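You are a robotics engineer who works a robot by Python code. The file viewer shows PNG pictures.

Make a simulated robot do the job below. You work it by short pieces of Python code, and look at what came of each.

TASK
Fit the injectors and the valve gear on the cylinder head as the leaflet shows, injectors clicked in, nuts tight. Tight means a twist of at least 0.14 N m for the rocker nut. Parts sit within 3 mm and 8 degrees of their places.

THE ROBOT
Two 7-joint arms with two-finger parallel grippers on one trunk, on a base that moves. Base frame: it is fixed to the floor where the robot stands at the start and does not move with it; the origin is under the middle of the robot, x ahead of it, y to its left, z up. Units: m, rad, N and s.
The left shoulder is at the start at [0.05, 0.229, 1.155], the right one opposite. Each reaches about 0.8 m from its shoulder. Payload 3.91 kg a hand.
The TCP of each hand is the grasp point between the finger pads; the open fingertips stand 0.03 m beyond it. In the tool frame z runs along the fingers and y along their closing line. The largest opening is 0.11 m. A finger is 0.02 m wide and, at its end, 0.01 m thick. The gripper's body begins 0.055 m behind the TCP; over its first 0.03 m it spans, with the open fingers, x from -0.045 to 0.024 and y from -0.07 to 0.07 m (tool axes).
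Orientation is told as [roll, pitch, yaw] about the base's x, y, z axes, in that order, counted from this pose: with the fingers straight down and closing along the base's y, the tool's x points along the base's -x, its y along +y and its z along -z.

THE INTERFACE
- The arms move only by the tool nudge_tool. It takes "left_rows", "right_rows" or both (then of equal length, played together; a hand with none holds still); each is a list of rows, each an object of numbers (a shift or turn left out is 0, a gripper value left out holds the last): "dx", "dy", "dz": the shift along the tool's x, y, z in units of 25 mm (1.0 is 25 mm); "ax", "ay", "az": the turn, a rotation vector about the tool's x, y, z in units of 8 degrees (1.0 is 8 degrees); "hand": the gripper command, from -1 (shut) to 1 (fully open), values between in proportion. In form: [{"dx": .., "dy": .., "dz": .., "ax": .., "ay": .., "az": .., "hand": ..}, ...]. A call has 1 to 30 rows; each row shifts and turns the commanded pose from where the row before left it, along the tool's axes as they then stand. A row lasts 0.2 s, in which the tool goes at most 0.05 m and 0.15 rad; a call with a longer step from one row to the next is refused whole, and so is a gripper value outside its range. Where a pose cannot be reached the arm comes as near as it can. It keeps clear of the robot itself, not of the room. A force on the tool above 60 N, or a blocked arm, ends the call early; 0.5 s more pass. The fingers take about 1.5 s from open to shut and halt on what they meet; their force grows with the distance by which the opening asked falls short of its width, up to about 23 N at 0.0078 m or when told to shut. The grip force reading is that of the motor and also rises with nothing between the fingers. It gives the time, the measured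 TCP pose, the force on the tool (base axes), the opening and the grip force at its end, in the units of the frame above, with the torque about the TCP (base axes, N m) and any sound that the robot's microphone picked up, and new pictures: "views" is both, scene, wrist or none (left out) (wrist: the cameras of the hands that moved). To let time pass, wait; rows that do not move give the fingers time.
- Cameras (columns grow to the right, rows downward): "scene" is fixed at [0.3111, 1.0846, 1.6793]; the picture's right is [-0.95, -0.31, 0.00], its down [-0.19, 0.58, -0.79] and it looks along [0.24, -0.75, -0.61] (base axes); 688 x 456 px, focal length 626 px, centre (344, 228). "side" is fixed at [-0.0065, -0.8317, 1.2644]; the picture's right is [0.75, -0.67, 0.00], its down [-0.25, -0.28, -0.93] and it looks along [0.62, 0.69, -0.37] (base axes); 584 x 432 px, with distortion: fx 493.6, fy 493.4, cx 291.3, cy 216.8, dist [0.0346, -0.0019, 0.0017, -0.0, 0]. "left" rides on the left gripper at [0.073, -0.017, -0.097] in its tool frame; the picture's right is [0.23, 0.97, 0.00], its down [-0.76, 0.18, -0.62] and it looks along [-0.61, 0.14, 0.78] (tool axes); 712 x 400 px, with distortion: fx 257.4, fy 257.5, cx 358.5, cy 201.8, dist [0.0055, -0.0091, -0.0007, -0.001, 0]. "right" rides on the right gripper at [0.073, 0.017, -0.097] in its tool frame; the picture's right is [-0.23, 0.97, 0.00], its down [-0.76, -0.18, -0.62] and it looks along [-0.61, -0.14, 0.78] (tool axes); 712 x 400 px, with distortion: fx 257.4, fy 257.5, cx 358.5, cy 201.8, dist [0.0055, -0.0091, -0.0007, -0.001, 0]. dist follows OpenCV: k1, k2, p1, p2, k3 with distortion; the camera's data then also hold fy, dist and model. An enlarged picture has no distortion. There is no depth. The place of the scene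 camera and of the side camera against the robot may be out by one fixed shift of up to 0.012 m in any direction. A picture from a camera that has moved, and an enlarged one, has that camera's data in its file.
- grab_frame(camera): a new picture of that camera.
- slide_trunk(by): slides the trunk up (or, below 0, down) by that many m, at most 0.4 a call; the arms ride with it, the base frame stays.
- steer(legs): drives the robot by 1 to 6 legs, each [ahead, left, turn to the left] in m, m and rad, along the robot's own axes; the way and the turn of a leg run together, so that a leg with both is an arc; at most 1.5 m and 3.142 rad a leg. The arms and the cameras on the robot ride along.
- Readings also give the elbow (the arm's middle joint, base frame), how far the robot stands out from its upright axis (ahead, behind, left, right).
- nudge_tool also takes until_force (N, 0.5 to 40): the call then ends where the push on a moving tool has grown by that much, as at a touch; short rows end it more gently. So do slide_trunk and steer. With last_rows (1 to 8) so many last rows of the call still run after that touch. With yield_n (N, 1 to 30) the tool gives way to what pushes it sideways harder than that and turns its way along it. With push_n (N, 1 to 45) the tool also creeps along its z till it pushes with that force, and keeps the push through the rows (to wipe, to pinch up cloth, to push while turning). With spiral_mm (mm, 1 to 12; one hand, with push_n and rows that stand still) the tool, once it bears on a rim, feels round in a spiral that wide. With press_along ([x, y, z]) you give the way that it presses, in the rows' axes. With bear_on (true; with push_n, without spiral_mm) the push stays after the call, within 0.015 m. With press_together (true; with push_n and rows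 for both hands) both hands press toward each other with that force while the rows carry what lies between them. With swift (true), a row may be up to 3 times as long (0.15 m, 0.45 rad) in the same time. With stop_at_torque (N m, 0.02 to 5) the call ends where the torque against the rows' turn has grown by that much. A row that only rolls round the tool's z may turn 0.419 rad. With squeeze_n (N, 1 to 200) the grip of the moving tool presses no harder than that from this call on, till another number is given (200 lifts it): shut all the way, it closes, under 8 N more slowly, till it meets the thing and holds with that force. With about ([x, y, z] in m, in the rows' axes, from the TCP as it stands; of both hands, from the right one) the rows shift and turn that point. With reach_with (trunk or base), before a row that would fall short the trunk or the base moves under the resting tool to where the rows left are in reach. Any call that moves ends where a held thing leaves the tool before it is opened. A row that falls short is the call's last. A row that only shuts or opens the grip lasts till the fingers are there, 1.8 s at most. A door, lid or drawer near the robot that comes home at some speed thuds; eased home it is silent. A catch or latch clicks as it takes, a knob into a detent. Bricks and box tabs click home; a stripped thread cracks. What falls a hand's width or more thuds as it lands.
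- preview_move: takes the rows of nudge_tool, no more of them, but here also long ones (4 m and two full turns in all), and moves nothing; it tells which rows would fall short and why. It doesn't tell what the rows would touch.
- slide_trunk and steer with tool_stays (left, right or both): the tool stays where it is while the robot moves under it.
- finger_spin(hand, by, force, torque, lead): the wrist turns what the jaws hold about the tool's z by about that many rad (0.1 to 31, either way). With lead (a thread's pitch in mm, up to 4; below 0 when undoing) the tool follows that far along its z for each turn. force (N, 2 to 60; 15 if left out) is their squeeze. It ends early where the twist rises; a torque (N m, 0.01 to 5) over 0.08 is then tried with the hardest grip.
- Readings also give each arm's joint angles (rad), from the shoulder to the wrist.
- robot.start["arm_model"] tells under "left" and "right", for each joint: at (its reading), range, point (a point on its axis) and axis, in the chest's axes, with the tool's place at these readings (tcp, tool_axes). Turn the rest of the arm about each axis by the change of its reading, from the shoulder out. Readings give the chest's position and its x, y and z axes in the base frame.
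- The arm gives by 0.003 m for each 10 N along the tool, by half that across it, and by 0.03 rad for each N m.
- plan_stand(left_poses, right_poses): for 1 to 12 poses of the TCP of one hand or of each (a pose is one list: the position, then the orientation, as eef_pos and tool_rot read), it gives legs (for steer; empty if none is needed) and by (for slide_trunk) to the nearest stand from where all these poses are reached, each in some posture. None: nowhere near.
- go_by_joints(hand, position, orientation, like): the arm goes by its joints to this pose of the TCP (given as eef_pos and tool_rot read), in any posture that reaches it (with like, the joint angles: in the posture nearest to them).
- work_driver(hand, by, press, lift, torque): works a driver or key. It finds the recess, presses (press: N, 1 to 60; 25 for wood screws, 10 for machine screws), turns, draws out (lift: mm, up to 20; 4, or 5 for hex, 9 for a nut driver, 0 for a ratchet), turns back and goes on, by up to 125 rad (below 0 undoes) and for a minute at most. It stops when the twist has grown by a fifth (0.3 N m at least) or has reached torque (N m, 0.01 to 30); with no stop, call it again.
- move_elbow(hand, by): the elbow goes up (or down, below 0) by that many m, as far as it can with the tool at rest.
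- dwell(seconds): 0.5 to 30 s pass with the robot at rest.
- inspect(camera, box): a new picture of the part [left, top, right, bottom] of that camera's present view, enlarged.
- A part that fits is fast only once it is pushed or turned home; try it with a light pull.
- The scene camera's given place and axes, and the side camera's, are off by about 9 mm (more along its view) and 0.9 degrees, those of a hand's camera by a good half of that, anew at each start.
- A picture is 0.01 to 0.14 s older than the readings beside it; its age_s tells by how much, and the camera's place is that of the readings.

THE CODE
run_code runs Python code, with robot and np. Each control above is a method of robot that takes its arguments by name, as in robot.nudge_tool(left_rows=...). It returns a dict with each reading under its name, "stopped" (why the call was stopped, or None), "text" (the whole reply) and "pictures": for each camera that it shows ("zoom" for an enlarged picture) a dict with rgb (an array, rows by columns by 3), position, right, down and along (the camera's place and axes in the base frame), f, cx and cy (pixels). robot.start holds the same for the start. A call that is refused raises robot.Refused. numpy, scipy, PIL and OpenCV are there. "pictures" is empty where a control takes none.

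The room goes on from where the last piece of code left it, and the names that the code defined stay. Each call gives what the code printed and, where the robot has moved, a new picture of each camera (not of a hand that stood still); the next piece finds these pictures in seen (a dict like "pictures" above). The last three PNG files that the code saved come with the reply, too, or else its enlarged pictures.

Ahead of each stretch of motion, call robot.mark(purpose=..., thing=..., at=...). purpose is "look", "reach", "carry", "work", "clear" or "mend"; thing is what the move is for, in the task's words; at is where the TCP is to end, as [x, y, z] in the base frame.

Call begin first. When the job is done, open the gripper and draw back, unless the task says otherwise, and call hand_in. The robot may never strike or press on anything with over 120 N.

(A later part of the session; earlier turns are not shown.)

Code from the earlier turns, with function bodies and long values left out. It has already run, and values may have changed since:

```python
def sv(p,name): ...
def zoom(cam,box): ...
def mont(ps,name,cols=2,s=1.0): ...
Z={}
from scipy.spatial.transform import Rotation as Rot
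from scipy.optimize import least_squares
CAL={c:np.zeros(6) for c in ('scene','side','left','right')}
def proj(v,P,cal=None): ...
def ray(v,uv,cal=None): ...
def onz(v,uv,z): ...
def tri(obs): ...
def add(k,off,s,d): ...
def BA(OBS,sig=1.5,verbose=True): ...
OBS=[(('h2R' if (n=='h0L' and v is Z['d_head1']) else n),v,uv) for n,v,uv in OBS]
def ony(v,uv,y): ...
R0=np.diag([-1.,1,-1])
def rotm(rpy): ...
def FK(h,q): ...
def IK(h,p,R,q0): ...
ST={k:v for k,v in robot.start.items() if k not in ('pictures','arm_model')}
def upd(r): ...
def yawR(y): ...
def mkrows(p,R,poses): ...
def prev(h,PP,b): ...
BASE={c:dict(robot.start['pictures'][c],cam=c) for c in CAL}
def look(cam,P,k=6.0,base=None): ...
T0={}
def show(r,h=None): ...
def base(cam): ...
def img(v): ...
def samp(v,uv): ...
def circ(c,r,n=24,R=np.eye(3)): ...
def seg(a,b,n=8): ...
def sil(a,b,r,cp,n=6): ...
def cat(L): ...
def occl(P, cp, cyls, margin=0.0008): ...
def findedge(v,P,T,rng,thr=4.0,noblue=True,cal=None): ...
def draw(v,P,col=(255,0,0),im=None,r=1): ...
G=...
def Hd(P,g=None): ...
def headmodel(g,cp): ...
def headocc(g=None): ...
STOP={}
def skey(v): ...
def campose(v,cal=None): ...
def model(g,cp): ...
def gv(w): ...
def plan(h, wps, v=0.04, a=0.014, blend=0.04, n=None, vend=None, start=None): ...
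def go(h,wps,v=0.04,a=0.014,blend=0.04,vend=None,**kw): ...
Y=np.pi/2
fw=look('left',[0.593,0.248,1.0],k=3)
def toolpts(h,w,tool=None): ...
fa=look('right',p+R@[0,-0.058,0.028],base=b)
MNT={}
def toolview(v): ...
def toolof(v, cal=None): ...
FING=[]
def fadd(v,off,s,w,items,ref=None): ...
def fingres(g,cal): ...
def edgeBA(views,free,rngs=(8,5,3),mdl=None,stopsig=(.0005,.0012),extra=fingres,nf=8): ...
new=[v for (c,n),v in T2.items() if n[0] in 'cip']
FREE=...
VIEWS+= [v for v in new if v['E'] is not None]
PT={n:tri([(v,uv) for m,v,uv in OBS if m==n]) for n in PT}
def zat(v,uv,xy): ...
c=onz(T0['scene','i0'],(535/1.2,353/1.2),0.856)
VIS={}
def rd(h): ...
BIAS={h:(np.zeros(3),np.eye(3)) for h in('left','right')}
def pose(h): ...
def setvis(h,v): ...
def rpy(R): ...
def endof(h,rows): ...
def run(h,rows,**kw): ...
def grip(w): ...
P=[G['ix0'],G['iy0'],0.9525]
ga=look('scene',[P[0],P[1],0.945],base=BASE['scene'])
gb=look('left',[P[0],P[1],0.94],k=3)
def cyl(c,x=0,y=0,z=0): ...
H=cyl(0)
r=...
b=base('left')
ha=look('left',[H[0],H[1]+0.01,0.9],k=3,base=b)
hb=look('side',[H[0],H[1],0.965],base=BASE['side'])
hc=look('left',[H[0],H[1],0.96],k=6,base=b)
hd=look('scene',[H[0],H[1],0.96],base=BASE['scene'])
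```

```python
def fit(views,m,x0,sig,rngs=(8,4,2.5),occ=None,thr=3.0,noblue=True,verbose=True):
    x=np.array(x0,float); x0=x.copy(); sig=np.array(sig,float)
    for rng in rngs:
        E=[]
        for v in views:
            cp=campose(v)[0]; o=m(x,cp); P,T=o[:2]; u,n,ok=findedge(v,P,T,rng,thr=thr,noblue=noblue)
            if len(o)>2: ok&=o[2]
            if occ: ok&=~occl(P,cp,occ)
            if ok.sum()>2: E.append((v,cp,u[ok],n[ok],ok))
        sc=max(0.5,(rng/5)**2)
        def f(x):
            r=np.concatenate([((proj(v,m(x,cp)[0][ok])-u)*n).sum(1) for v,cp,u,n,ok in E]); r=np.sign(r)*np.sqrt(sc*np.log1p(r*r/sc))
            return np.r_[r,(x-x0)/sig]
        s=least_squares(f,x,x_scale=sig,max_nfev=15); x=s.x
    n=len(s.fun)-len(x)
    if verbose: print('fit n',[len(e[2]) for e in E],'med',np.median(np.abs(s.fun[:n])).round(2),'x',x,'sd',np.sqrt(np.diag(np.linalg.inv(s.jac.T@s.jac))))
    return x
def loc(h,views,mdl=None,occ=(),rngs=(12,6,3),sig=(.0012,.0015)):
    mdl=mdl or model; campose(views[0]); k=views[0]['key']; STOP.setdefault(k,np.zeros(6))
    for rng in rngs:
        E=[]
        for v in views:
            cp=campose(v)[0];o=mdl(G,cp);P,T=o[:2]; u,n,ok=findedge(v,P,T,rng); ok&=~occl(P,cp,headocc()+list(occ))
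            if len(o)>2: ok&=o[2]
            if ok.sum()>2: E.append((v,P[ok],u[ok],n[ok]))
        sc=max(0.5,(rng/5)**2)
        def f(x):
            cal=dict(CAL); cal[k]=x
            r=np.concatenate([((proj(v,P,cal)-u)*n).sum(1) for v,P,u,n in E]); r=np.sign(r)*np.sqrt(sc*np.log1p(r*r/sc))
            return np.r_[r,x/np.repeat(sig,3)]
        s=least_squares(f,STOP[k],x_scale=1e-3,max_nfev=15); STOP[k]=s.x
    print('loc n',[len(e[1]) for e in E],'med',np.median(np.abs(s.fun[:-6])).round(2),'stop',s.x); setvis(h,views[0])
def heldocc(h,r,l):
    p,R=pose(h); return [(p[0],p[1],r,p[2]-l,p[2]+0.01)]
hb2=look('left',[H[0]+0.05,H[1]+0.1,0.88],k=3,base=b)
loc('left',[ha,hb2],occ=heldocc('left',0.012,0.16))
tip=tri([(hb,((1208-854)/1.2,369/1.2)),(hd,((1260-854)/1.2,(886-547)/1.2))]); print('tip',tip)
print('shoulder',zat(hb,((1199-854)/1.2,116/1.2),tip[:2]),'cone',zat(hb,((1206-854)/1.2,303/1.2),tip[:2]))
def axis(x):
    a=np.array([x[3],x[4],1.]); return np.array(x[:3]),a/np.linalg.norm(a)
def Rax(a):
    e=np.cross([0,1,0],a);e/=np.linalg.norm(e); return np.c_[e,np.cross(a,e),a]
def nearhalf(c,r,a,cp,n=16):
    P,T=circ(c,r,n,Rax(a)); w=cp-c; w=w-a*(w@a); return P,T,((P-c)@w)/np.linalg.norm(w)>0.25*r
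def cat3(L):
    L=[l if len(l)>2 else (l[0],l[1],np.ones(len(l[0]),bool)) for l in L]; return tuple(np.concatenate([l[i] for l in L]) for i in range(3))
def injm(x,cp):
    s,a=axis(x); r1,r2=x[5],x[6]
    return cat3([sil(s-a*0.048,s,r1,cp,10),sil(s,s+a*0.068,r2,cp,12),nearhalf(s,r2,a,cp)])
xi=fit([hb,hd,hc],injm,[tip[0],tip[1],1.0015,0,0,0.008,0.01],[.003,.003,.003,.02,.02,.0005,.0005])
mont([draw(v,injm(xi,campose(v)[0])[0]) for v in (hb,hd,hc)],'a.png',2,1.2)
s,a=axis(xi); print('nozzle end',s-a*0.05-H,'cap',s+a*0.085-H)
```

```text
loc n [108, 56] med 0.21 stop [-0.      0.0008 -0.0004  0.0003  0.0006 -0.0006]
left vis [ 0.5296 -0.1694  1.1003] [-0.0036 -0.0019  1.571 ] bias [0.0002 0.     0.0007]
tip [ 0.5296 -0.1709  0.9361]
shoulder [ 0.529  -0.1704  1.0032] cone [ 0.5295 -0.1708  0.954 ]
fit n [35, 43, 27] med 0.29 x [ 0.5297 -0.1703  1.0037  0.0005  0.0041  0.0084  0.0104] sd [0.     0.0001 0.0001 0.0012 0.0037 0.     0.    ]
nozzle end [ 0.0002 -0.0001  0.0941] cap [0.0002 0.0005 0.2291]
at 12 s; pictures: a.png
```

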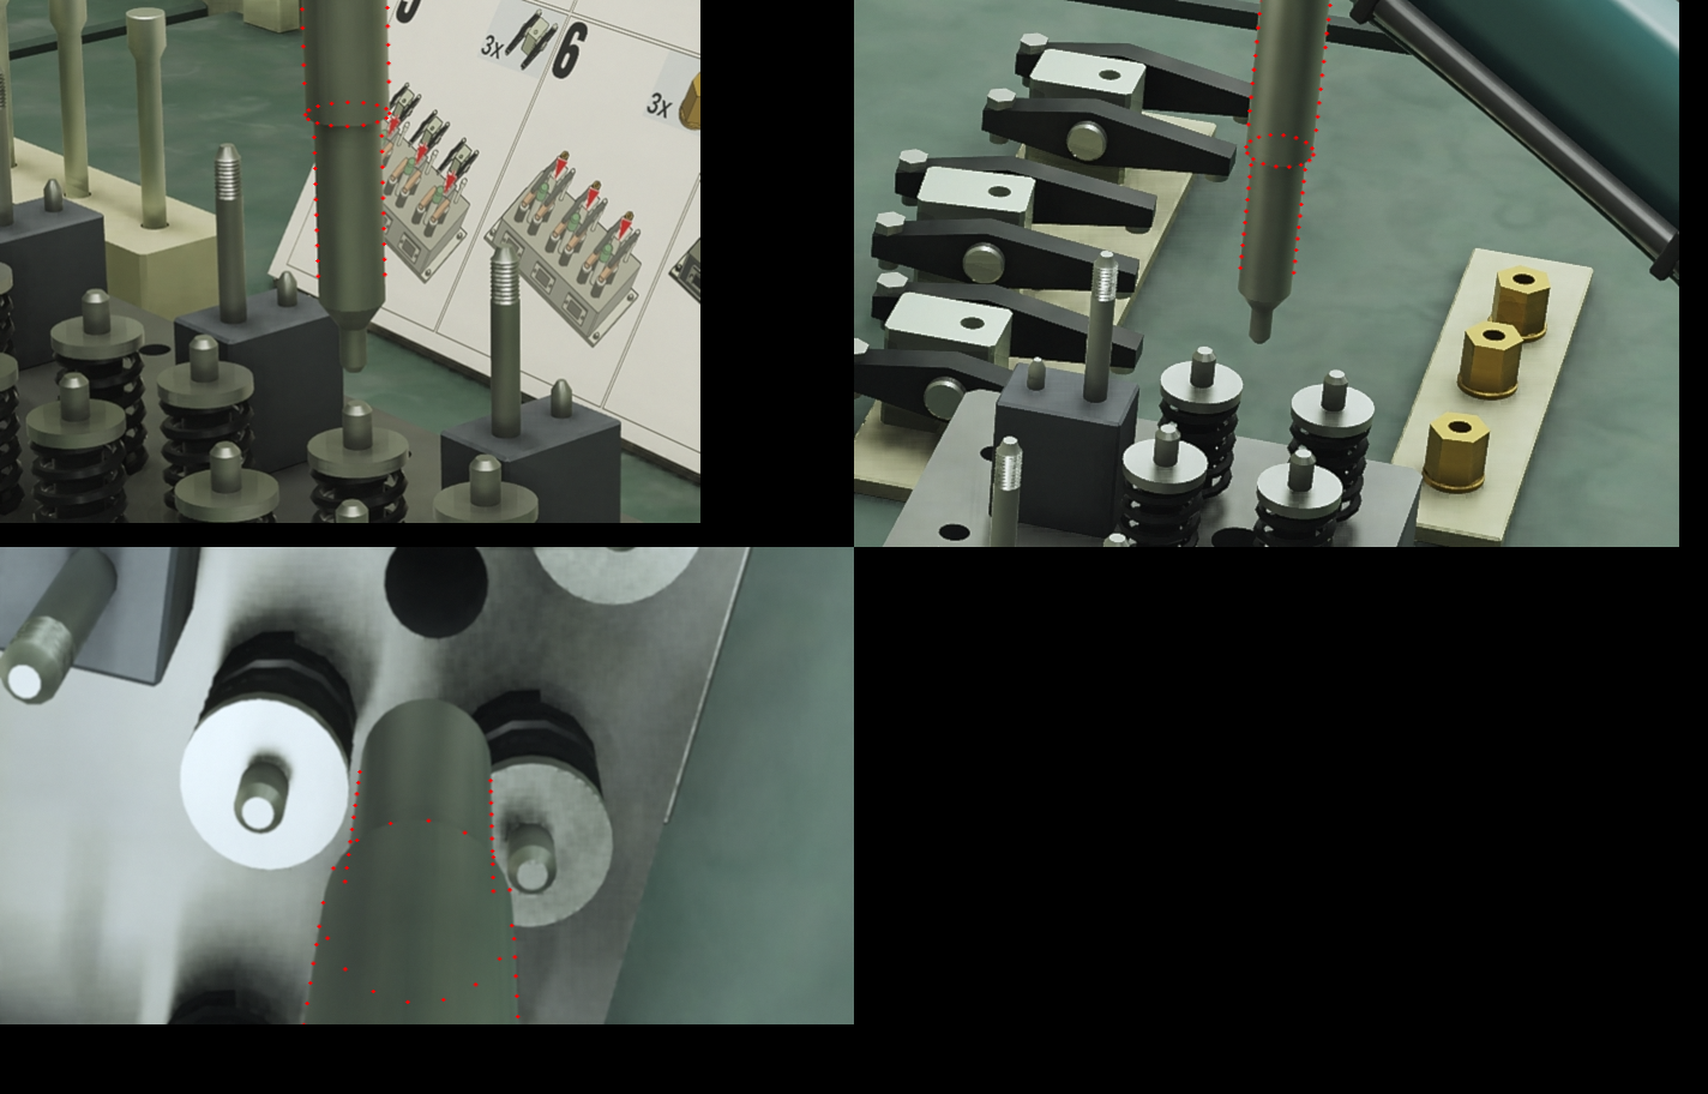

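```python
p,R=pose('left'); off=p-(s-a*0.05)
tx=np.array([H[0]+off[0],H[1]+off[1]])
robot.mark(purpose='carry',thing='injector',at=[tx[0],tx[1],0.9562])
r=go('left',[([*tx,1.014],R,None)],v=0.025,a=0.01,vend=0.005,views='none')
r=go('left',[([*tx,0.955],R,None)],v=0.005,a=0.005,until_force=8)
print(r['text'])
```

```text
{'time_s': 13.7, 'eef_pos': [0.5316, -0.168, 1.0134], 'tool_rot': [-0.005, -0.002, 1.571], 'contact_force': [0.6, 0.1, -2.6], 'moment': [0.01, 0.03, 0.01], 'width': 0.0256, 'grasp_force': 23.3} STOP: None
  extra {"left joints allow a turn about the tool's z of": [2.967, -3.142]}
{'time_s': 16.6, 'eef_pos': [0.5294, -0.1687, 0.9565], 'tool_rot': [-0.005, 0.002, 1.571], 'contact_force': [1.0, -0.3, 2.4], 'moment': [-0.07, 0.04, 0.0], 'width': 0.0256, 'grasp_force': 23.0} STOP: None
  extra {"left joints allow a turn about the tool's z of": [2.967, -2.967]}
time_s: 16.6
left_eef_pos: [0.5294, -0.1687, 0.9565]
left_tool_rot: [-0.005, 0.002, 1.571]
left_contact_force: [1.0, -0.3, 2.4]
left_moment: [-0.07, 0.04, 0.0]
left_width: 0.0256
left_grasp_force: 23.0
left_joint angles: [1.763, -0.241, -1.775, 1.44, -1.353, 1.351, 0.068]
left_elbow: [0.5295, 0.125, 1.2077]
right_eef_pos: [0.5782, -0.4491, 1.1595]
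right_tool_rot: [0.001, -0.002, 0.001]
right_contact_force: [-0.1, -0.3, -0.4]
right_moment: [-0.01, -0.02, 0.0]
right_width: 0.1103
right_grasp_force: 0.1
right_joint angles: [2.257, 1.292, -1.775, 1.639, -1.34, 2.011, -2.761]
right_elbow: [0.3185, -0.5311, 1.2165]
left joints allow a turn about the tool's z of: [2.967, -2.967]
trunk travel left (down, up): [-0.375, 0.128]
robot x, y, heading: [0.1831, -0.0077, -0.0]
stands out: [0.436, 0.295, 0.295, 0.58]
chest position: [0.1867, -0.0102, 1.1554]
chest axes: [[1.0, 0.0, 0.0002], [0.0, 1.0, -0.0001], [-0.0002, 0.0001, 1.0]]
at 17 s; pictures: scene, left, side
```

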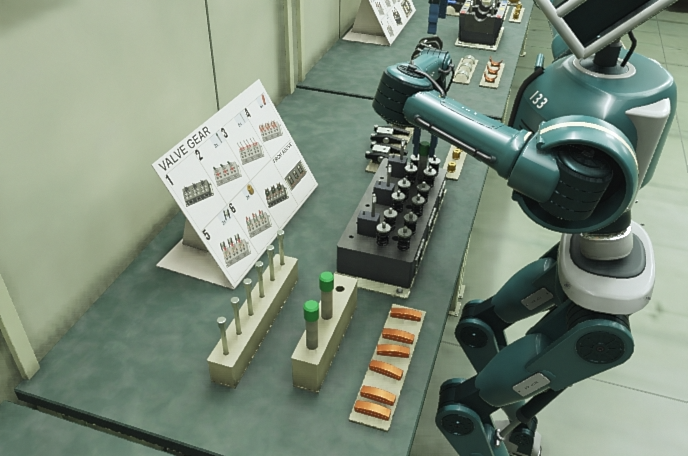

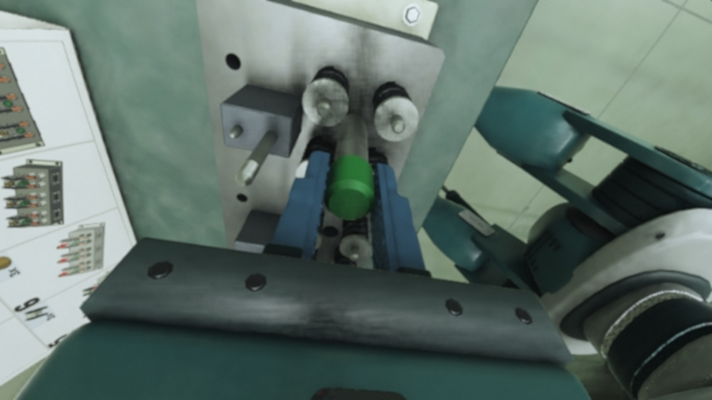

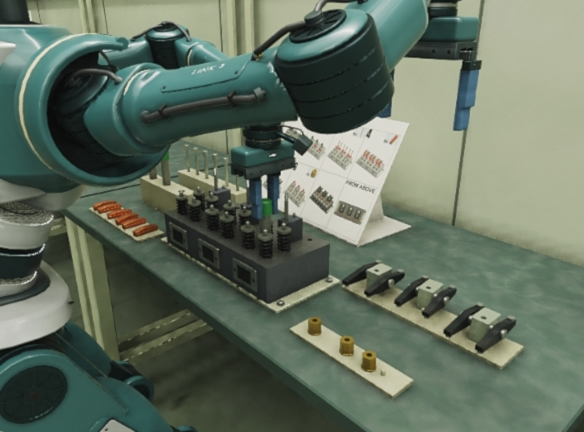

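```python
def captop(c,views=None):
    H=cyl(c); vs=[look('side',[H[0],H[1],0.945],base=BASE['side']),look('scene',[H[0],H[1],0.945],base=BASE['scene'])]
    def m(x,cp):
        c=np.array(x[:3]); a=np.array([0,0,1.])
        return cat3([circ(c,0.01,20),nearhalf(c-[0,0,0.028],0.013,a,cp),nearhalf(c-[0,0,0.003],0.013,a,cp)])
    x=fit(vs,m,[H[0],H[1],0.958],[.001,.001,.003],rngs=(6,3))
    return x,[draw(v,m(x,campose(v)[0])[0]) for v in vs]
x,ims=captop(0); print('before',x-H)
robot.mark(purpose='work',thing='injector',at=[tx[0],tx[1],0.955])
r=run('left',[{}]*6,push_n=30); print(r['text'][:1500])
x,ims2=captop(0); print('after',x-H); mont(ims+ims2,'a.png',2,1.0)
```

```text
fit n [17, 31] med 0.28 x [ 0.53   -0.1695  0.9575] sd [0.0001 0.0002 0.0001]
before [0.0005 0.0009 0.0979]
{'time_s': 18.0, 'eef_pos': [0.5298, -0.1695, 0.9548], 'tool_rot': [-0.003, 0.004, 1.571], 'contact_force': [-2.4, 2.2, 25.6], 'moment': [-0.02, 0.13, -0.05], 'width': 0.0255, 'grasp_force': 23.0} STOP: None
  extra {'left_mean force': [-1.03, -0.16, 20.3], 'right_mean force': [-0.04, -0.12, 0.19], "left joints allow a turn about the tool's z of": [2.967, -2.967], 'heard': 'snap'}
time_s: 18.0
left_eef_pos: [0.5298, -0.1695, 0.9548]
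left_tool_rot: [-0.003, 0.004, 1.571]
left_contact_force: [-2.4, 2.2, 25.6]
left_mean force: [-1.03, -0.16, 20.3]
left_moment: [-0.02, 0.13, -0.05]
left_width: 0.0255
left_grasp_force: 23.0
left_joint angles: [1.752, -0.243, -1.778, 1.431, -1.356, 1.346, 0.063]
left_elbow: [0.531, 0.1247, 1.202]
right_eef_pos: [0.5765, -0.4491, 1.1603]
right_tool_rot: [0.001, -0.004, -0.001]
right_contact_force: [-0.4, -0.5, -0.5]
right_mean force: [-0.04, -0.12, 0.19]
right_moment: [0.01, -0.01, 0.01]
right_width: 0.1103
right_grasp_force: 0.1
right_joint angles: [2.255, 1.292, -1.775, 1.641, -1.34, 2.009, -2.761]
right_elbow: [0.3185, -0.5311, 1.2165]
left joints allow a turn about the tool's z of: [2.967, -2.967]
trunk travel left (down, up): [-0.375, 0.128]
robot x, y, heading: [0.1831, -0.0077, -0.0]
stands out: [0.434, 0.295, 0.295, 0.58]
chest position: [0.1871, -0.0092, 1.1549]
chest axes: [[1.0, 0.0, 0.0015], [0.0, 1.0, -0.0007], [-0.0015, 0.0007, 1.0]]
heard: snap
fit n [20, 31] med 0.22 x [ 0.5295 -0.1704  0.9565] sd [0.0001 0.0001 0.0001]
after [-0.      0.      0.0969]
at 18 s; pictures: scene, left, side, a.png
```

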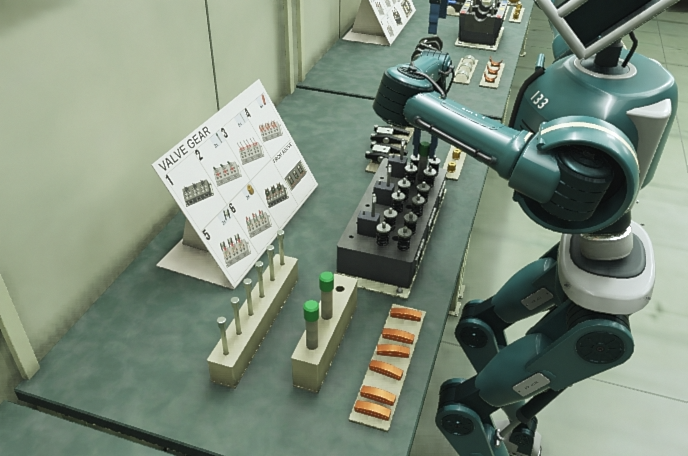

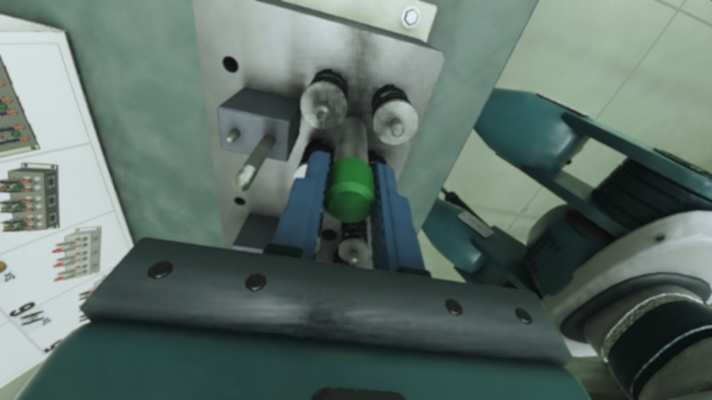

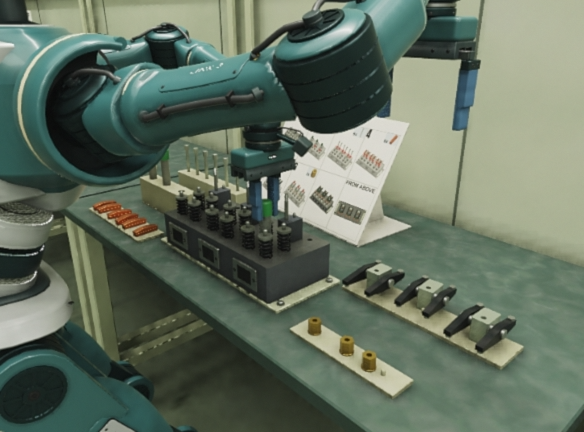

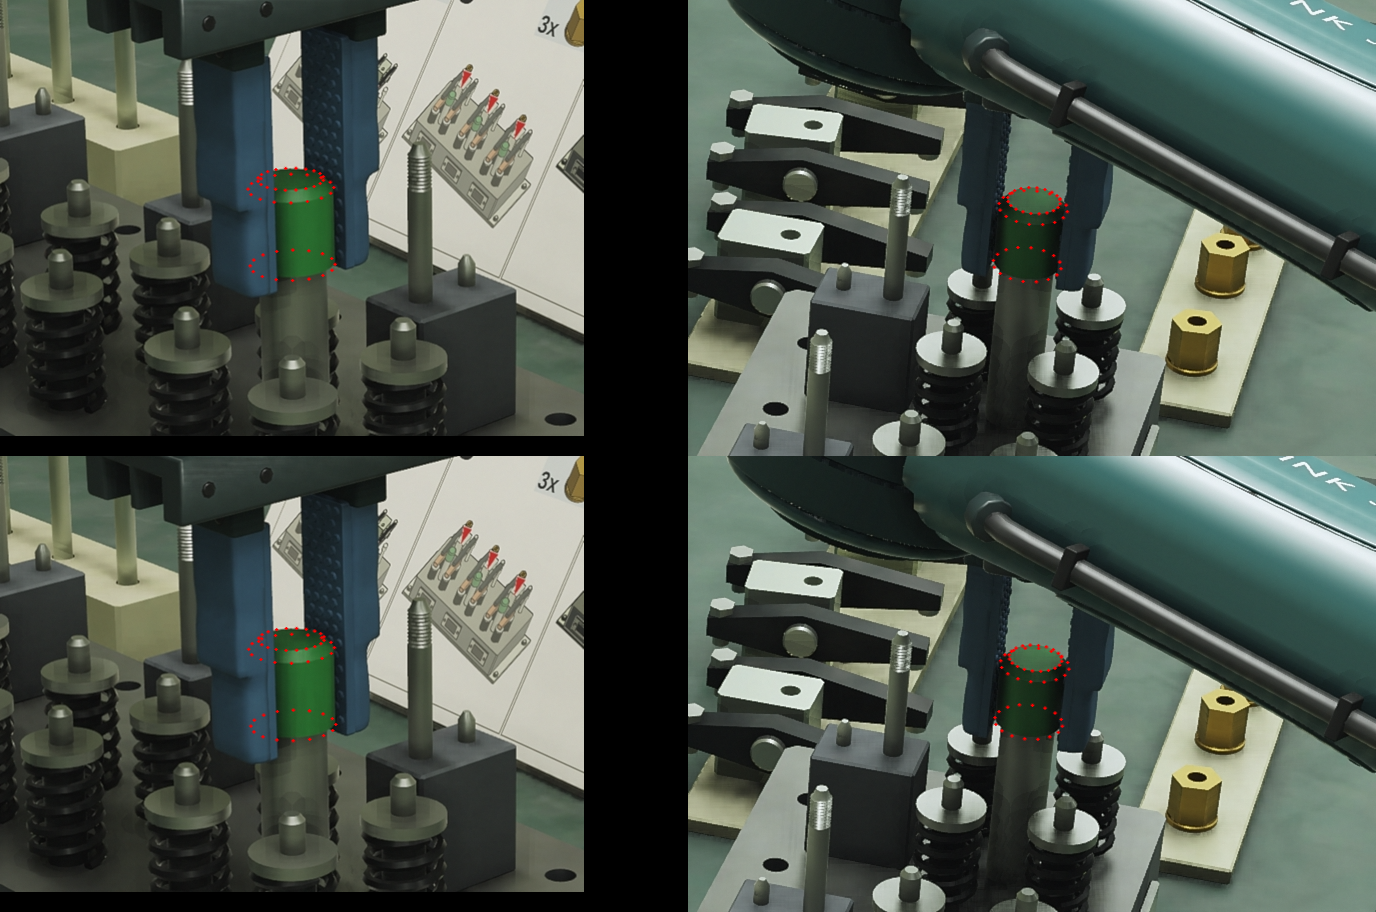

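```python
robot.mark(purpose='work',thing='injector',at=[tx[0],tx[1],0.957])
r=run('left',[dict(dz=-0.05)]*2,views='none')
```

```text
{'time_s': 18.6, 'eef_pos': [0.5298, -0.1695, 0.9547], 'tool_rot': [-0.004, 0.002, 1.571], 'contact_force': [-0.3, 0.8, 20.1], 'moment': [-0.03, 0.1, 0.02], 'width': 0.0256, 'grasp_force': 22.8} STOP: None
  extra {"left joints allow a turn about the tool's z of": [2.967, -2.967]}
at 19 s; pictures: scene, side
```

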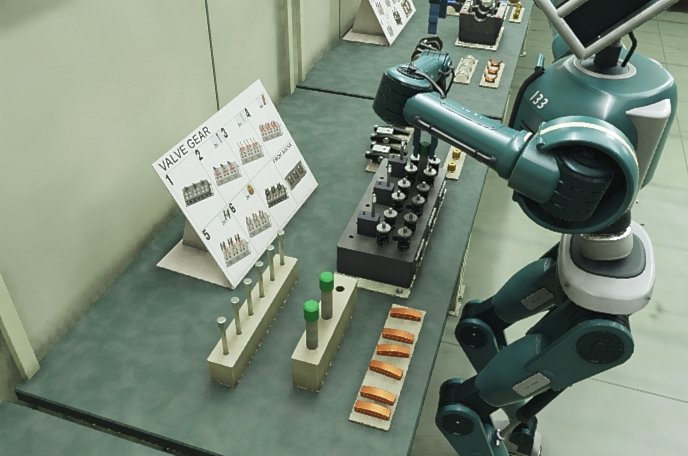

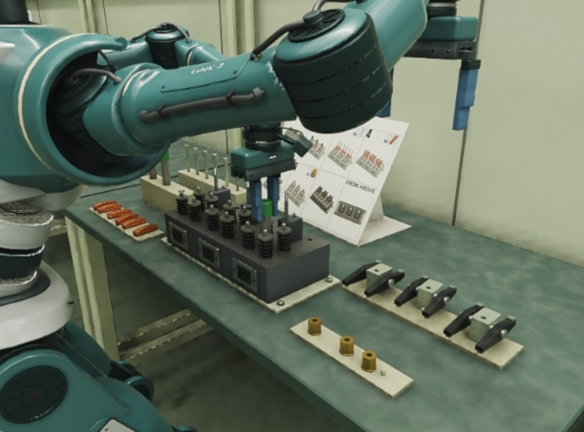

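```python
r=run('left',[dict(dz=-0.125)]*3,views='none')
x,ims=captop(0); print('after',x-H)
```

```text
{'time_s': 19.3, 'eef_pos': [0.5298, -0.1695, 0.9547], 'tool_rot': [-0.004, 0.002, 1.571], 'contact_force': [1.4, -1.4, -1.0], 'moment': [-0.19, -0.01, 0.05], 'width': 0.0256, 'grasp_force': 22.5} STOP: None
  extra {"left joints allow a turn about the tool's z of": [2.967, -2.967]}
fit n [19, 31] med 0.21 x [ 0.5295 -0.1704  0.9565] sd [0.0001 0.0001 0.0001]
after [-0.0001  0.      0.0969]
at 19 s; pictures: scene, side, 178_zoom.png, 179_zoom.png
```

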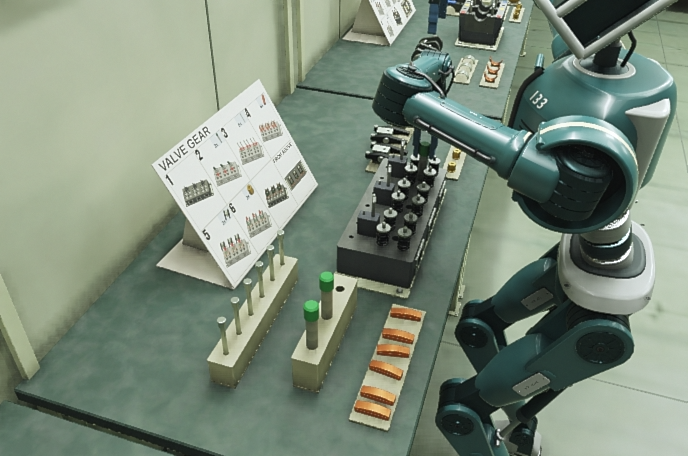

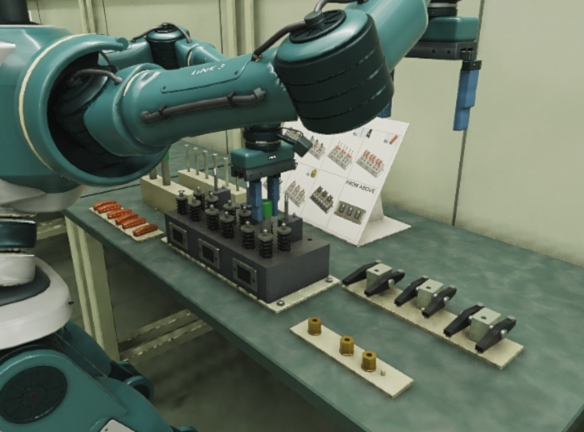

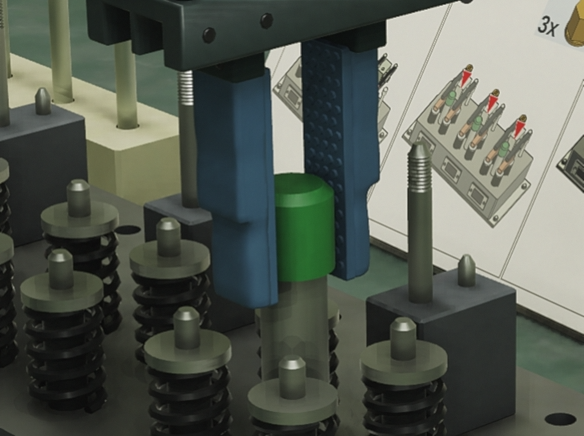

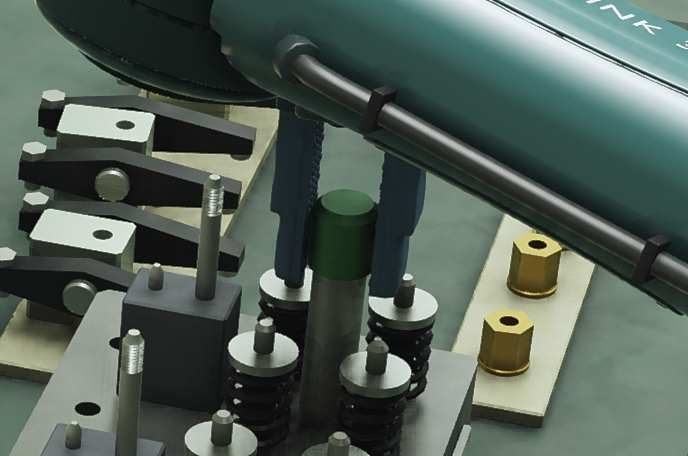

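```python
r=run('left',[dict(dz=-0.12),{}],views='none')
x,ims=captop(0); print('after pull',x-H)
def slack(h):
    # commanded pose lies off the measured one by the arm's give
    p,R=pose(h) if h not in VIS else (rd(h)[0]+BIAS[h][0],BIAS[h][1]@rd(h)[1])
    VIS[h]=(p-np.array([0,0,ST[h+'_contact_force'][2]/2250.]),R)
def pick_inj(k):
    slack('left'); p,R=pose('left'); P=[G['ix%d'%k],G['iy%d'%k],0.9525]
    robot.mark(purpose='clear',thing='injector',at=[p[0],p[1],1.0])
    run('left',grip(0.044),views='none')
    robot.mark(purpose='reach',thing='injector',at=P)
    rows=plan('left',[([p[0],p[1],1.025],Y,0.044),([P[0],P[1],1.025],Y,0.044),(P,Y,0.044)],blend=0.035,v=0.045,a=0.011)
    r=run('left',rows+[{}]+grip(0)); return P
if abs(x[2]-H[2]-0.0969)<0.0005 and r['left_contact_force'][2]<-4.5: P=pick_inj(1)
mont([look('left',[P[0],P[1],0.94],k=3)],'a.png',1)
```

```text
{'time_s': 19.8, 'eef_pos': [0.5298, -0.1695, 0.9547], 'tool_rot': [-0.003, 0.002, 1.573], 'contact_force': [1.6, -4.0, -8.1], 'moment': [-0.18, 0.02, 0.06], 'width': 0.0256, 'grasp_force': 22.7} STOP: None
  extra {"left joints allow a turn about the tool's z of": [2.967, -2.967]}
fit n [19, 31] med 0.2 x [ 0.5295 -0.1703  0.9565] sd [0.0001 0.0001 0.0001]
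after pull [-0.      0.0001  0.0969]
{'time_s': 21.8, 'eef_pos': [0.5299, -0.1695, 0.9548], 'tool_rot': [-0.003, 0.002, 1.573], 'contact_force': [-0.4, 0.3, -0.2], 'moment': [-0.01, 0.02, -0.02], 'width': 0.0437, 'grasp_force': 0.1} STOP: None
  extra {'left_mean force': [0.18, -0.31, -0.35], 'right_mean force': [0.1, -0.04, -0.07], "left joints allow a turn about the tool's z of": [2.967, -2.967]}
{'time_s': 26.5, 'eef_pos': [0.5933, 0.3238, 0.953], 'tool_rot': [-0.003, -0.003, 1.565], 'contact_force': [-0.6, 0.2, -1.0], 'moment': [0.02, 0.01, 0.0], 'width': 0.0257, 'grasp_force': 22.6} STOP: None
  extra {'left_mean force': [-0.18, -0.14, 0.01], 'right_mean force': [0.18, 0.18, -0.35], "left joints allow a turn about the tool's z of": [2.094, -3.84]}
at 27 s; pictures: scene, left, side, a.png
```

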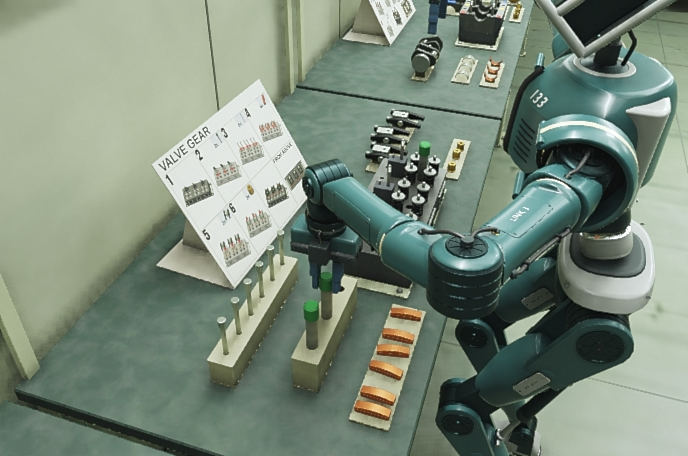

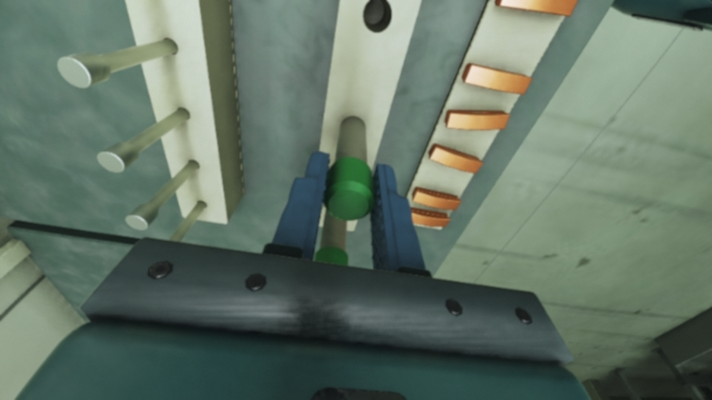

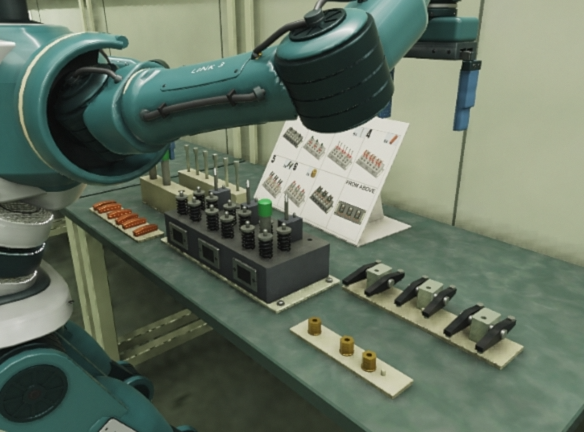

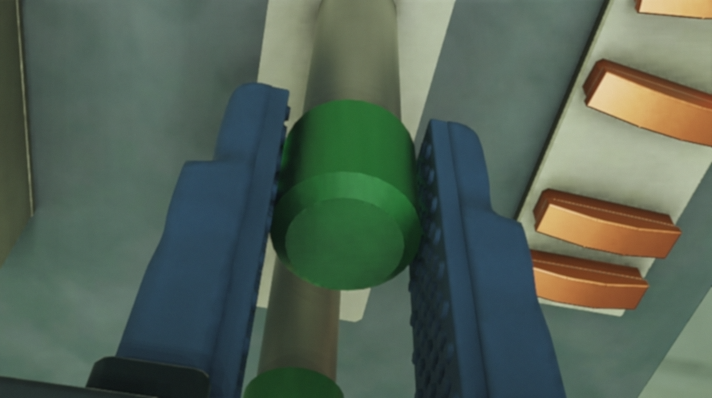

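```python
def carry_inj(c,P):
    H=cyl(c); robot.mark(purpose='carry',thing='injector',at=[H[0],H[1],1.092])
    r=go('left',[([P[0],P[1],1.085],Y,None),([H[0],0.15,1.105],Y,None),([H[0],H[1],1.092],Y,None)],blend=[0.045,0.06],v=0.04,a=0.010)
    b=base('left')
    ha=look('left',[H[0],H[1]+0.01,0.9],k=3,base=b); hb2=look('left',[H[0]+0.06,H[1]+0.03,0.88],k=3,base=b)
    loc('left',[ha,hb2],occ=heldocc('left',0.012,0.16)); p,R=pose('left')
    vs=[look('side',[H[0],H[1],0.975],base=BASE['side']),look('scene',[H[0],H[1],0.975],base=BASE['scene']),look('left',[H[0],H[1],0.96],k=6,base=b)]
    s0=p+R[:,2]*0.0966
    xi=fit(vs,injm,[*s0,0,0,0.0084,0.0104],[.002,.002,.001,.01,.01,.0001,.0001])
    mont([draw(v,injm(xi,campose(v)[0])[0]) for v in vs]+[draw(ha,model(G,campose(ha)[0])[0])],'a.png',2,1.0)
    s,a=axis(xi); print('nozzle end',s-a*0.05-H,'cap',s+a*0.085-H); return s,a
s,a=carry_inj(1,P)
```

```text
{'time_s': 30.2, 'eef_pos': [0.5291, -0.0486, 1.0943], 'tool_rot': [-0.003, -0.003, 1.565], 'contact_force': [0.7, 0.6, -2.7], 'moment': [-0.04, 0.01, -0.01], 'width': 0.0257, 'grasp_force': 22.7} STOP: None
  extra {"left joints allow a turn about the tool's z of": [3.142, -3.665]}
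loc n [105, 104] med 0.16 stop [-0.0002  0.0012  0.0007 -0.0002 -0.0002  0.0004]
left vis [ 0.5286 -0.0489  1.0938] [-0.003  -0.0011  1.5646] bias [-0.0005 -0.0003 -0.0005]
fit n [44, 48, 20] med 0.43 x [ 0.529  -0.0483  0.9961  0.0092  0.0102  0.0084  0.0104] sd [0.     0.0001 0.0001 0.0011 0.0035 0.     0.    ]
nozzle end [-0.001   0.0018  0.0866] cap [0.0002 0.0032 0.2215]
at 30 s; pictures: scene, left, side, a.png
```

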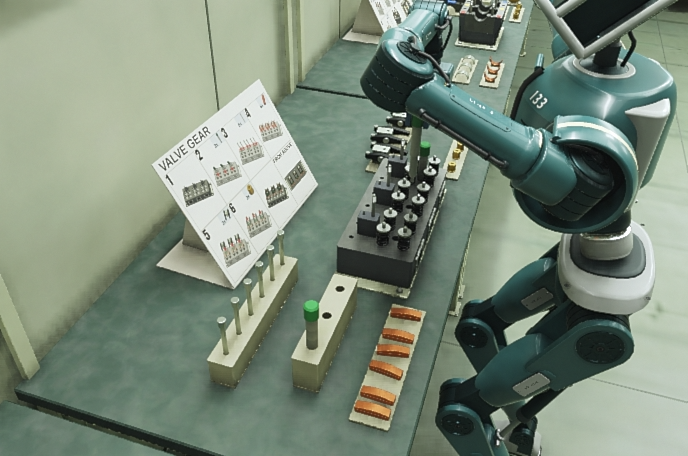

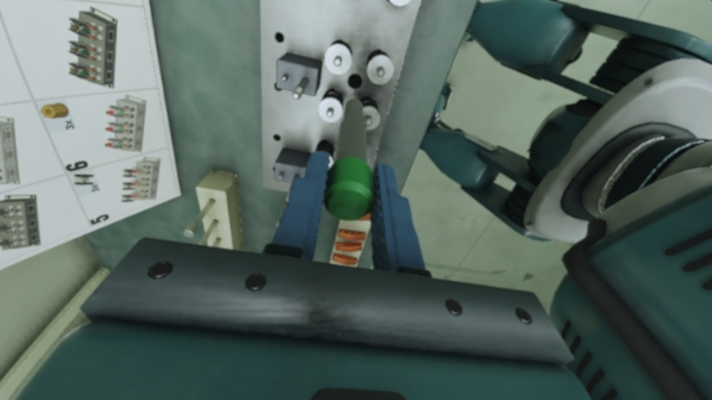

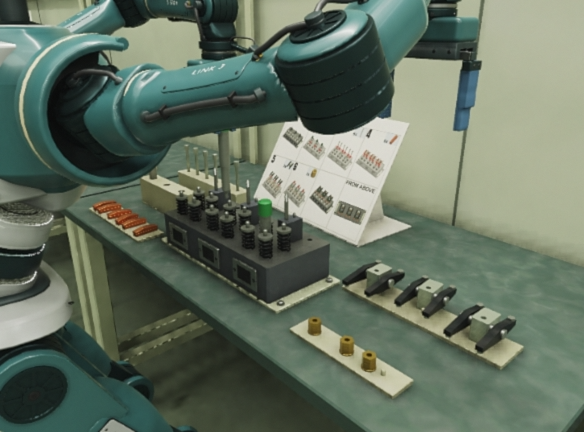

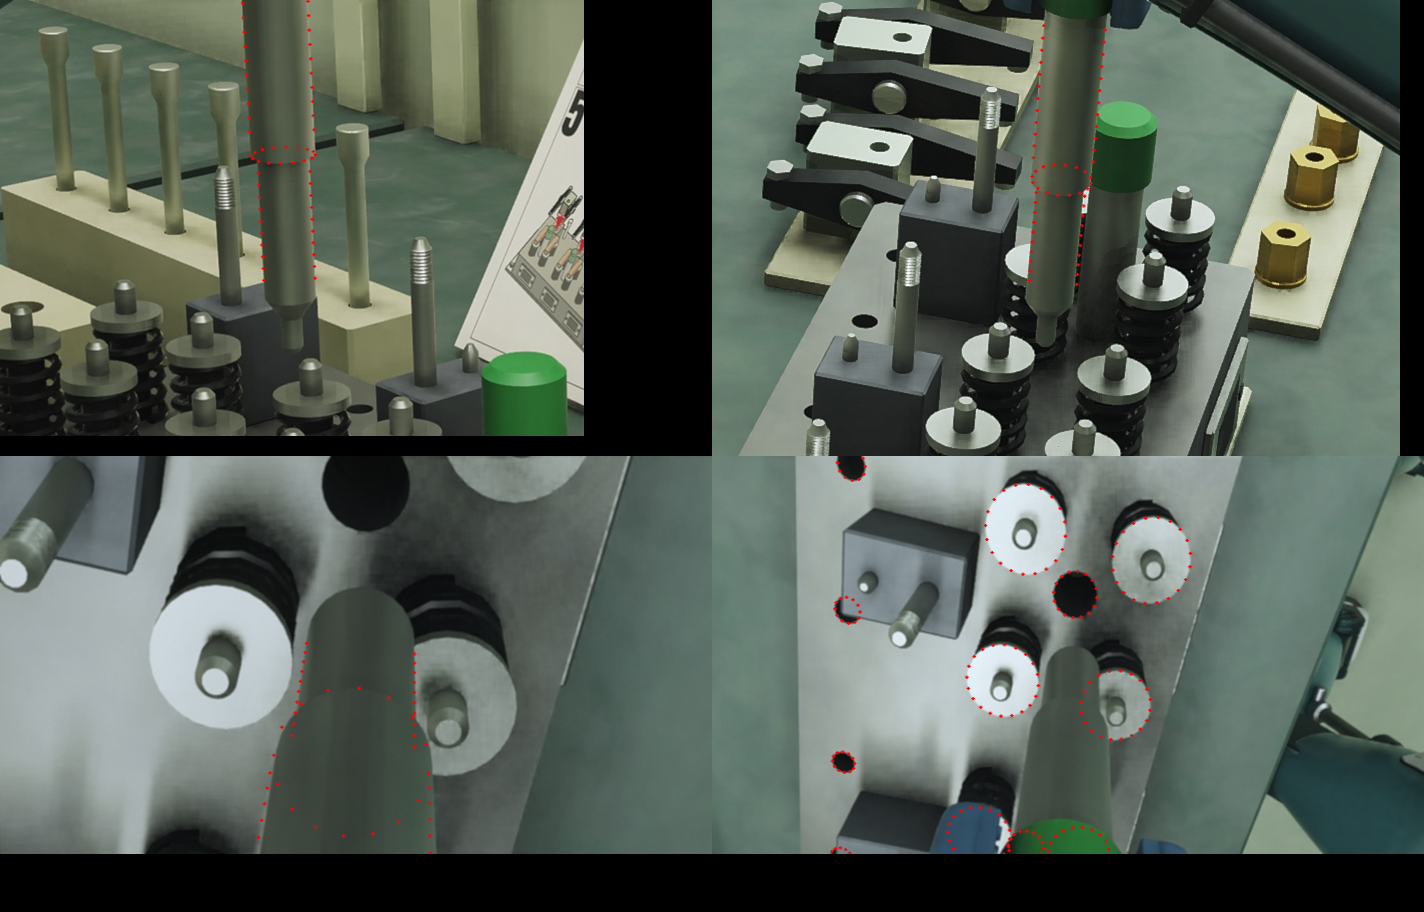

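```python
def seat_inj(c,s,a):
    H=cyl(c); p,R=pose('left'); off=p-(s-a*0.02); tx=H[:2]+off[:2]; dz=p[2]-s[2]
    robot.mark(purpose='carry',thing='injector',at=[tx[0],tx[1],H[2]+dz])
    r=go('left',[([*tx,1.05],R,None),([*tx,H[2]+dz+0.06],R,None)],v=0.025,a=0.01,vend=0.005,views='none')
    r=go('left',[([*tx,H[2]+dz-0.0005],R,None)],v=0.005,a=0.005,until_force=10,views='none')
    if r['left_eef_pos'][2]>H[2]+dz+0.006: print('stuck high'); return False
    robot.mark(purpose='work',thing='injector',at=[tx[0],tx[1],H[2]+dz])
    r=run('left',[{}]*6,push_n=28,views='none'); heard=r.get('heard'); F=r['left_contact_force'][2]
    d=(F+7.5)/2250/0.025
    r=run('left',[dict(dz=-d/4)]*4+[{}],views='none')
    x,ims=captop(c); print('after pull',x-H,heard); mont(ims,'b.png',2)
    return abs(x[2]-H[2]-0.0969)<0.0006 and r['left_contact_force'][2]<-4.5 and heard=='snap'
ok=seat_inj(1,s,a); print(ok)
if ok: P=pick_inj(2)
```

```text
{'time_s': 31.7, 'eef_pos': [0.5321, -0.0517, 1.0156], 'tool_rot': [-0.003, -0.003, 1.565], 'contact_force': [-0.4, 0.3, -3.0], 'moment': [0.03, 0.02, 0.0], 'width': 0.0257, 'grasp_force': 23.0} STOP: None
  extra {"left joints allow a turn about the tool's z of": [2.967, -3.665]}
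{'time_s': 34.7, 'eef_pos': [0.5288, -0.0512, 0.958], 'tool_rot': [-0.004, -0.003, 1.565], 'contact_force': [0.0, 0.0, -1.6], 'moment': [0.01, -0.02, 0.03], 'width': 0.0257, 'grasp_force': 23.1} STOP: None
  extra {"left joints allow a turn about the tool's z of": [2.967, -3.665]}
{'time_s': 36.2, 'eef_pos': [0.5293, -0.0509, 0.9563], 'tool_rot': [-0.006, -0.001, 1.564], 'contact_force': [2.5, 2.3, 25.2], 'moment': [0.05, 0.2, 0.0], 'width': 0.0257, 'grasp_force': 22.9} STOP: None
  extra {'left_mean force': [1.8, 2.04, 19.1], 'right_mean force': [-0.18, 0.12, 0.04], "left joints allow a turn about the tool's z of": [2.967, -3.491], 'heard': 'snap'}
{'time_s': 37.3, 'eef_pos': [0.5304, -0.0502, 0.9555], 'tool_rot': [-0.001, -0.001, 1.562], 'contact_force': [3.0, -3.0, -10.8], 'moment': [-0.17, 0.0, 0.0], 'width': 0.0256, 'grasp_force': 23.1} STOP: None
  extra {"left joints allow a turn about the tool's z of": [2.967, -3.665]}
fit n [20, 30] med 0.26 x [ 0.5295 -0.0506  0.9565] sd [0.0001 0.0002 0.0001]
after pull [-0.      0.      0.0969] snap
True
{'time_s': 38.8, 'eef_pos': [0.5304, -0.0503, 0.9557], 'tool_rot': [0.001, -0.001, 1.562], 'contact_force': [-0.1, -0.1, -0.5], 'moment': [0.0, 0.01, 0.0], 'width': 0.0432, 'grasp_force': 0.2} STOP: None
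  extra {'left_mean force': [-0.07, -0.03, -0.75], 'right_mean force': [-0.22, -0.03, 0.27], "left joints allow a turn about the tool's z of": [2.967, -3.491]}
{'time_s': 43.2, 'eef_pos': [0.5892, 0.3986, 0.9576], 'tool_rot': [-0.011, -0.001, 1.573], 'contact_force': [2.5, 0.2, -0.8], 'moment': [0.0, -0.18, -0.01], 'width': 0.0258, 'grasp_force': 23.2} STOP: None
  extra {'left_mean force': [1.24, 0.22, -0.01], 'right_mean force': [-0.1, -0.08, 0.15], "left joints allow a turn about the tool's z of": [1.92, -4.014]}
at 43 s; pictures: scene, left, side, b.png
```

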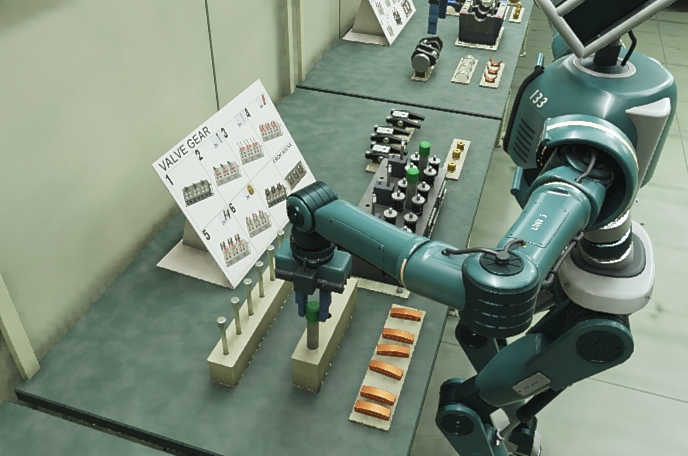

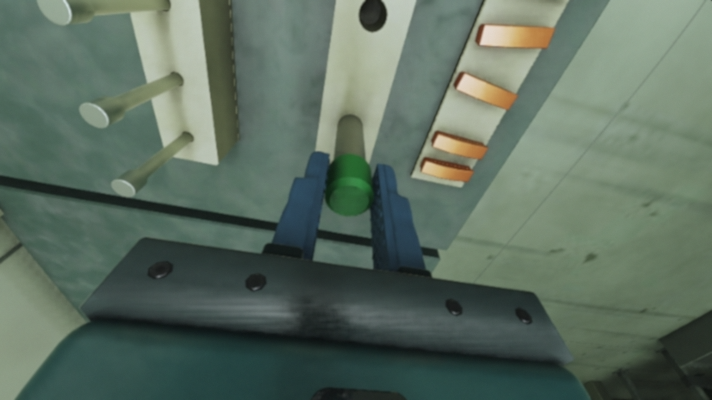

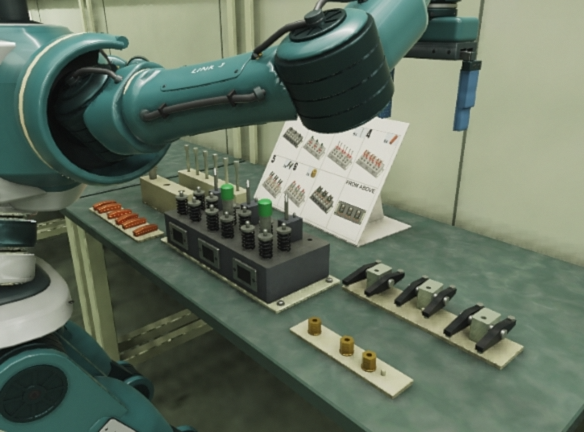

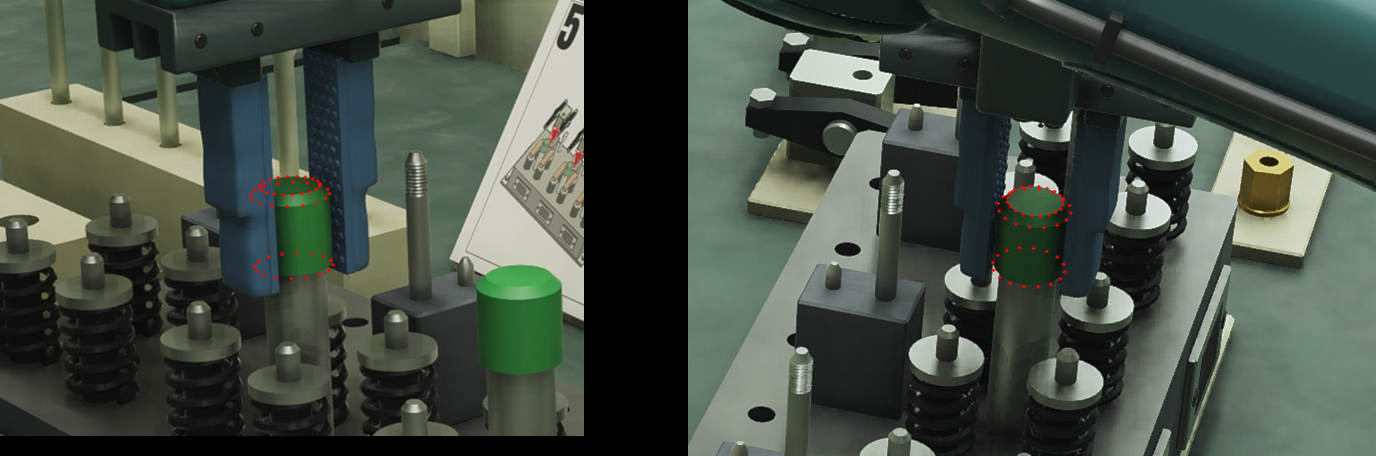

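```python
LOG=[]
_run=run
def run(h,rows,**kw):
    p0=pose(h); e=endof(h,rows); r=_run(h,rows,**kw); p,R=rd(h); p=p+BIAS[h][0]
    LOG.append((h,p0,e,r['time_s'],p,rpy(BIAS[h][1]@R),r[h+'_joint angles'],kw)); print('   err mm',((p-e[0])*1000).round(1),'rot',(Rot.from_matrix(BIAS[h][1]@R@e[1].T).as_rotvec()).round(3))
    return r
def injm(x,cp):
    s,a=axis(x); r1,r2=x[5],x[6]; L=[sil(s-a*0.048,s,r1,cp,10),sil(s,s+a*0.068,r2,cp,12),nearhalf(s,r2,a,cp),nearhalf(s-a*0.0497,r1,a,cp),nearhalf(s+a*0.069,0.013,a,cp),circ(s+a*0.097,0.01,20,Rax(a))]
    return cat3(L)
def carry_inj(c):
    H=cyl(c); robot.mark(purpose='carry',thing='injector',at=[H[0],H[1],1.097]); p,R=pose('left')
    r=go('left',[([p[0]+0.002,p[1],1.09],None,None),([H[0],0.17,1.108],None,None),([H[0],H[1],1.097],None,None)],blend=[0.045,0.06],v=0.04,a=0.010)
    b=base('left')
    ha=look('left',[H[0],H[1]+0.01,0.9],k=3,base=b); hb2=look('left',[H[0]+0.06,H[1]+0.03,0.88],k=3,base=b)
    loc('left',[ha,hb2],occ=heldocc('left',0.012,0.16)); p,R=pose('left')
    vs=[look('side',[H[0],H[1],0.975],base=BASE['side']),look('scene',[H[0],H[1],0.975],base=BASE['scene']),look('left',[H[0],H[1],0.96],k=6,base=b),look('left',p+[0,0,-0.02],k=3.5,base=b)]
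    s0=p+R[:,2]*0.1016
    xi=fit(vs,injm,[*s0,0,0,0.0084,0.0104],[.002,.002,.002,.01,.01,.0001,.0001],rngs=(12,6,3))
    mont([draw(v,injm(xi,campose(v)[0])[0]) for v in vs],'a.png',2,1.0)
    s,a=axis(xi); print('nozzle end',s-a*0.05-H,'cap',s+a*0.085-H); return s,a
VIS.pop('left',None)
s,a=carry_inj(2)
```

```text
{'time_s': 46.8, 'eef_pos': [0.5333, 0.0677, 1.0965], 'tool_rot': [-0.004, 0.0, 1.574], 'contact_force': [-0.3, 0.1, -2.5], 'moment': [-0.01, 0.01, 0.01], 'width': 0.0255, 'grasp_force': 23.1} STOP: None
  extra {"left joints allow a turn about the tool's z of": [2.967, -3.84]}
   err mm [ 3.2 -1.8 -1. ] rot [-0.001  0.007  0.001]
loc n [88, 88] med 0.17 stop [ 0.0002  0.0018  0.0002  0.     -0.0005 -0.0004]
left vis [0.5339 0.0677 1.0972] [-0.0007  0.0022  1.5744] bias [0.0006 0.     0.0007]
fit n [45, 58, 36, 43] med 0.37 x [ 0.5347  0.0688  0.9954 -0.0088  0.0032  0.0084  0.0105] sd [0.     0.0001 0.0001 0.0006 0.0009 0.     0.    ]
nozzle end [ 0.0056 -0.0006  0.0858] cap [ 0.0044 -0.0001  0.2208]
at 47 s; pictures: scene, left, side, a.png
```

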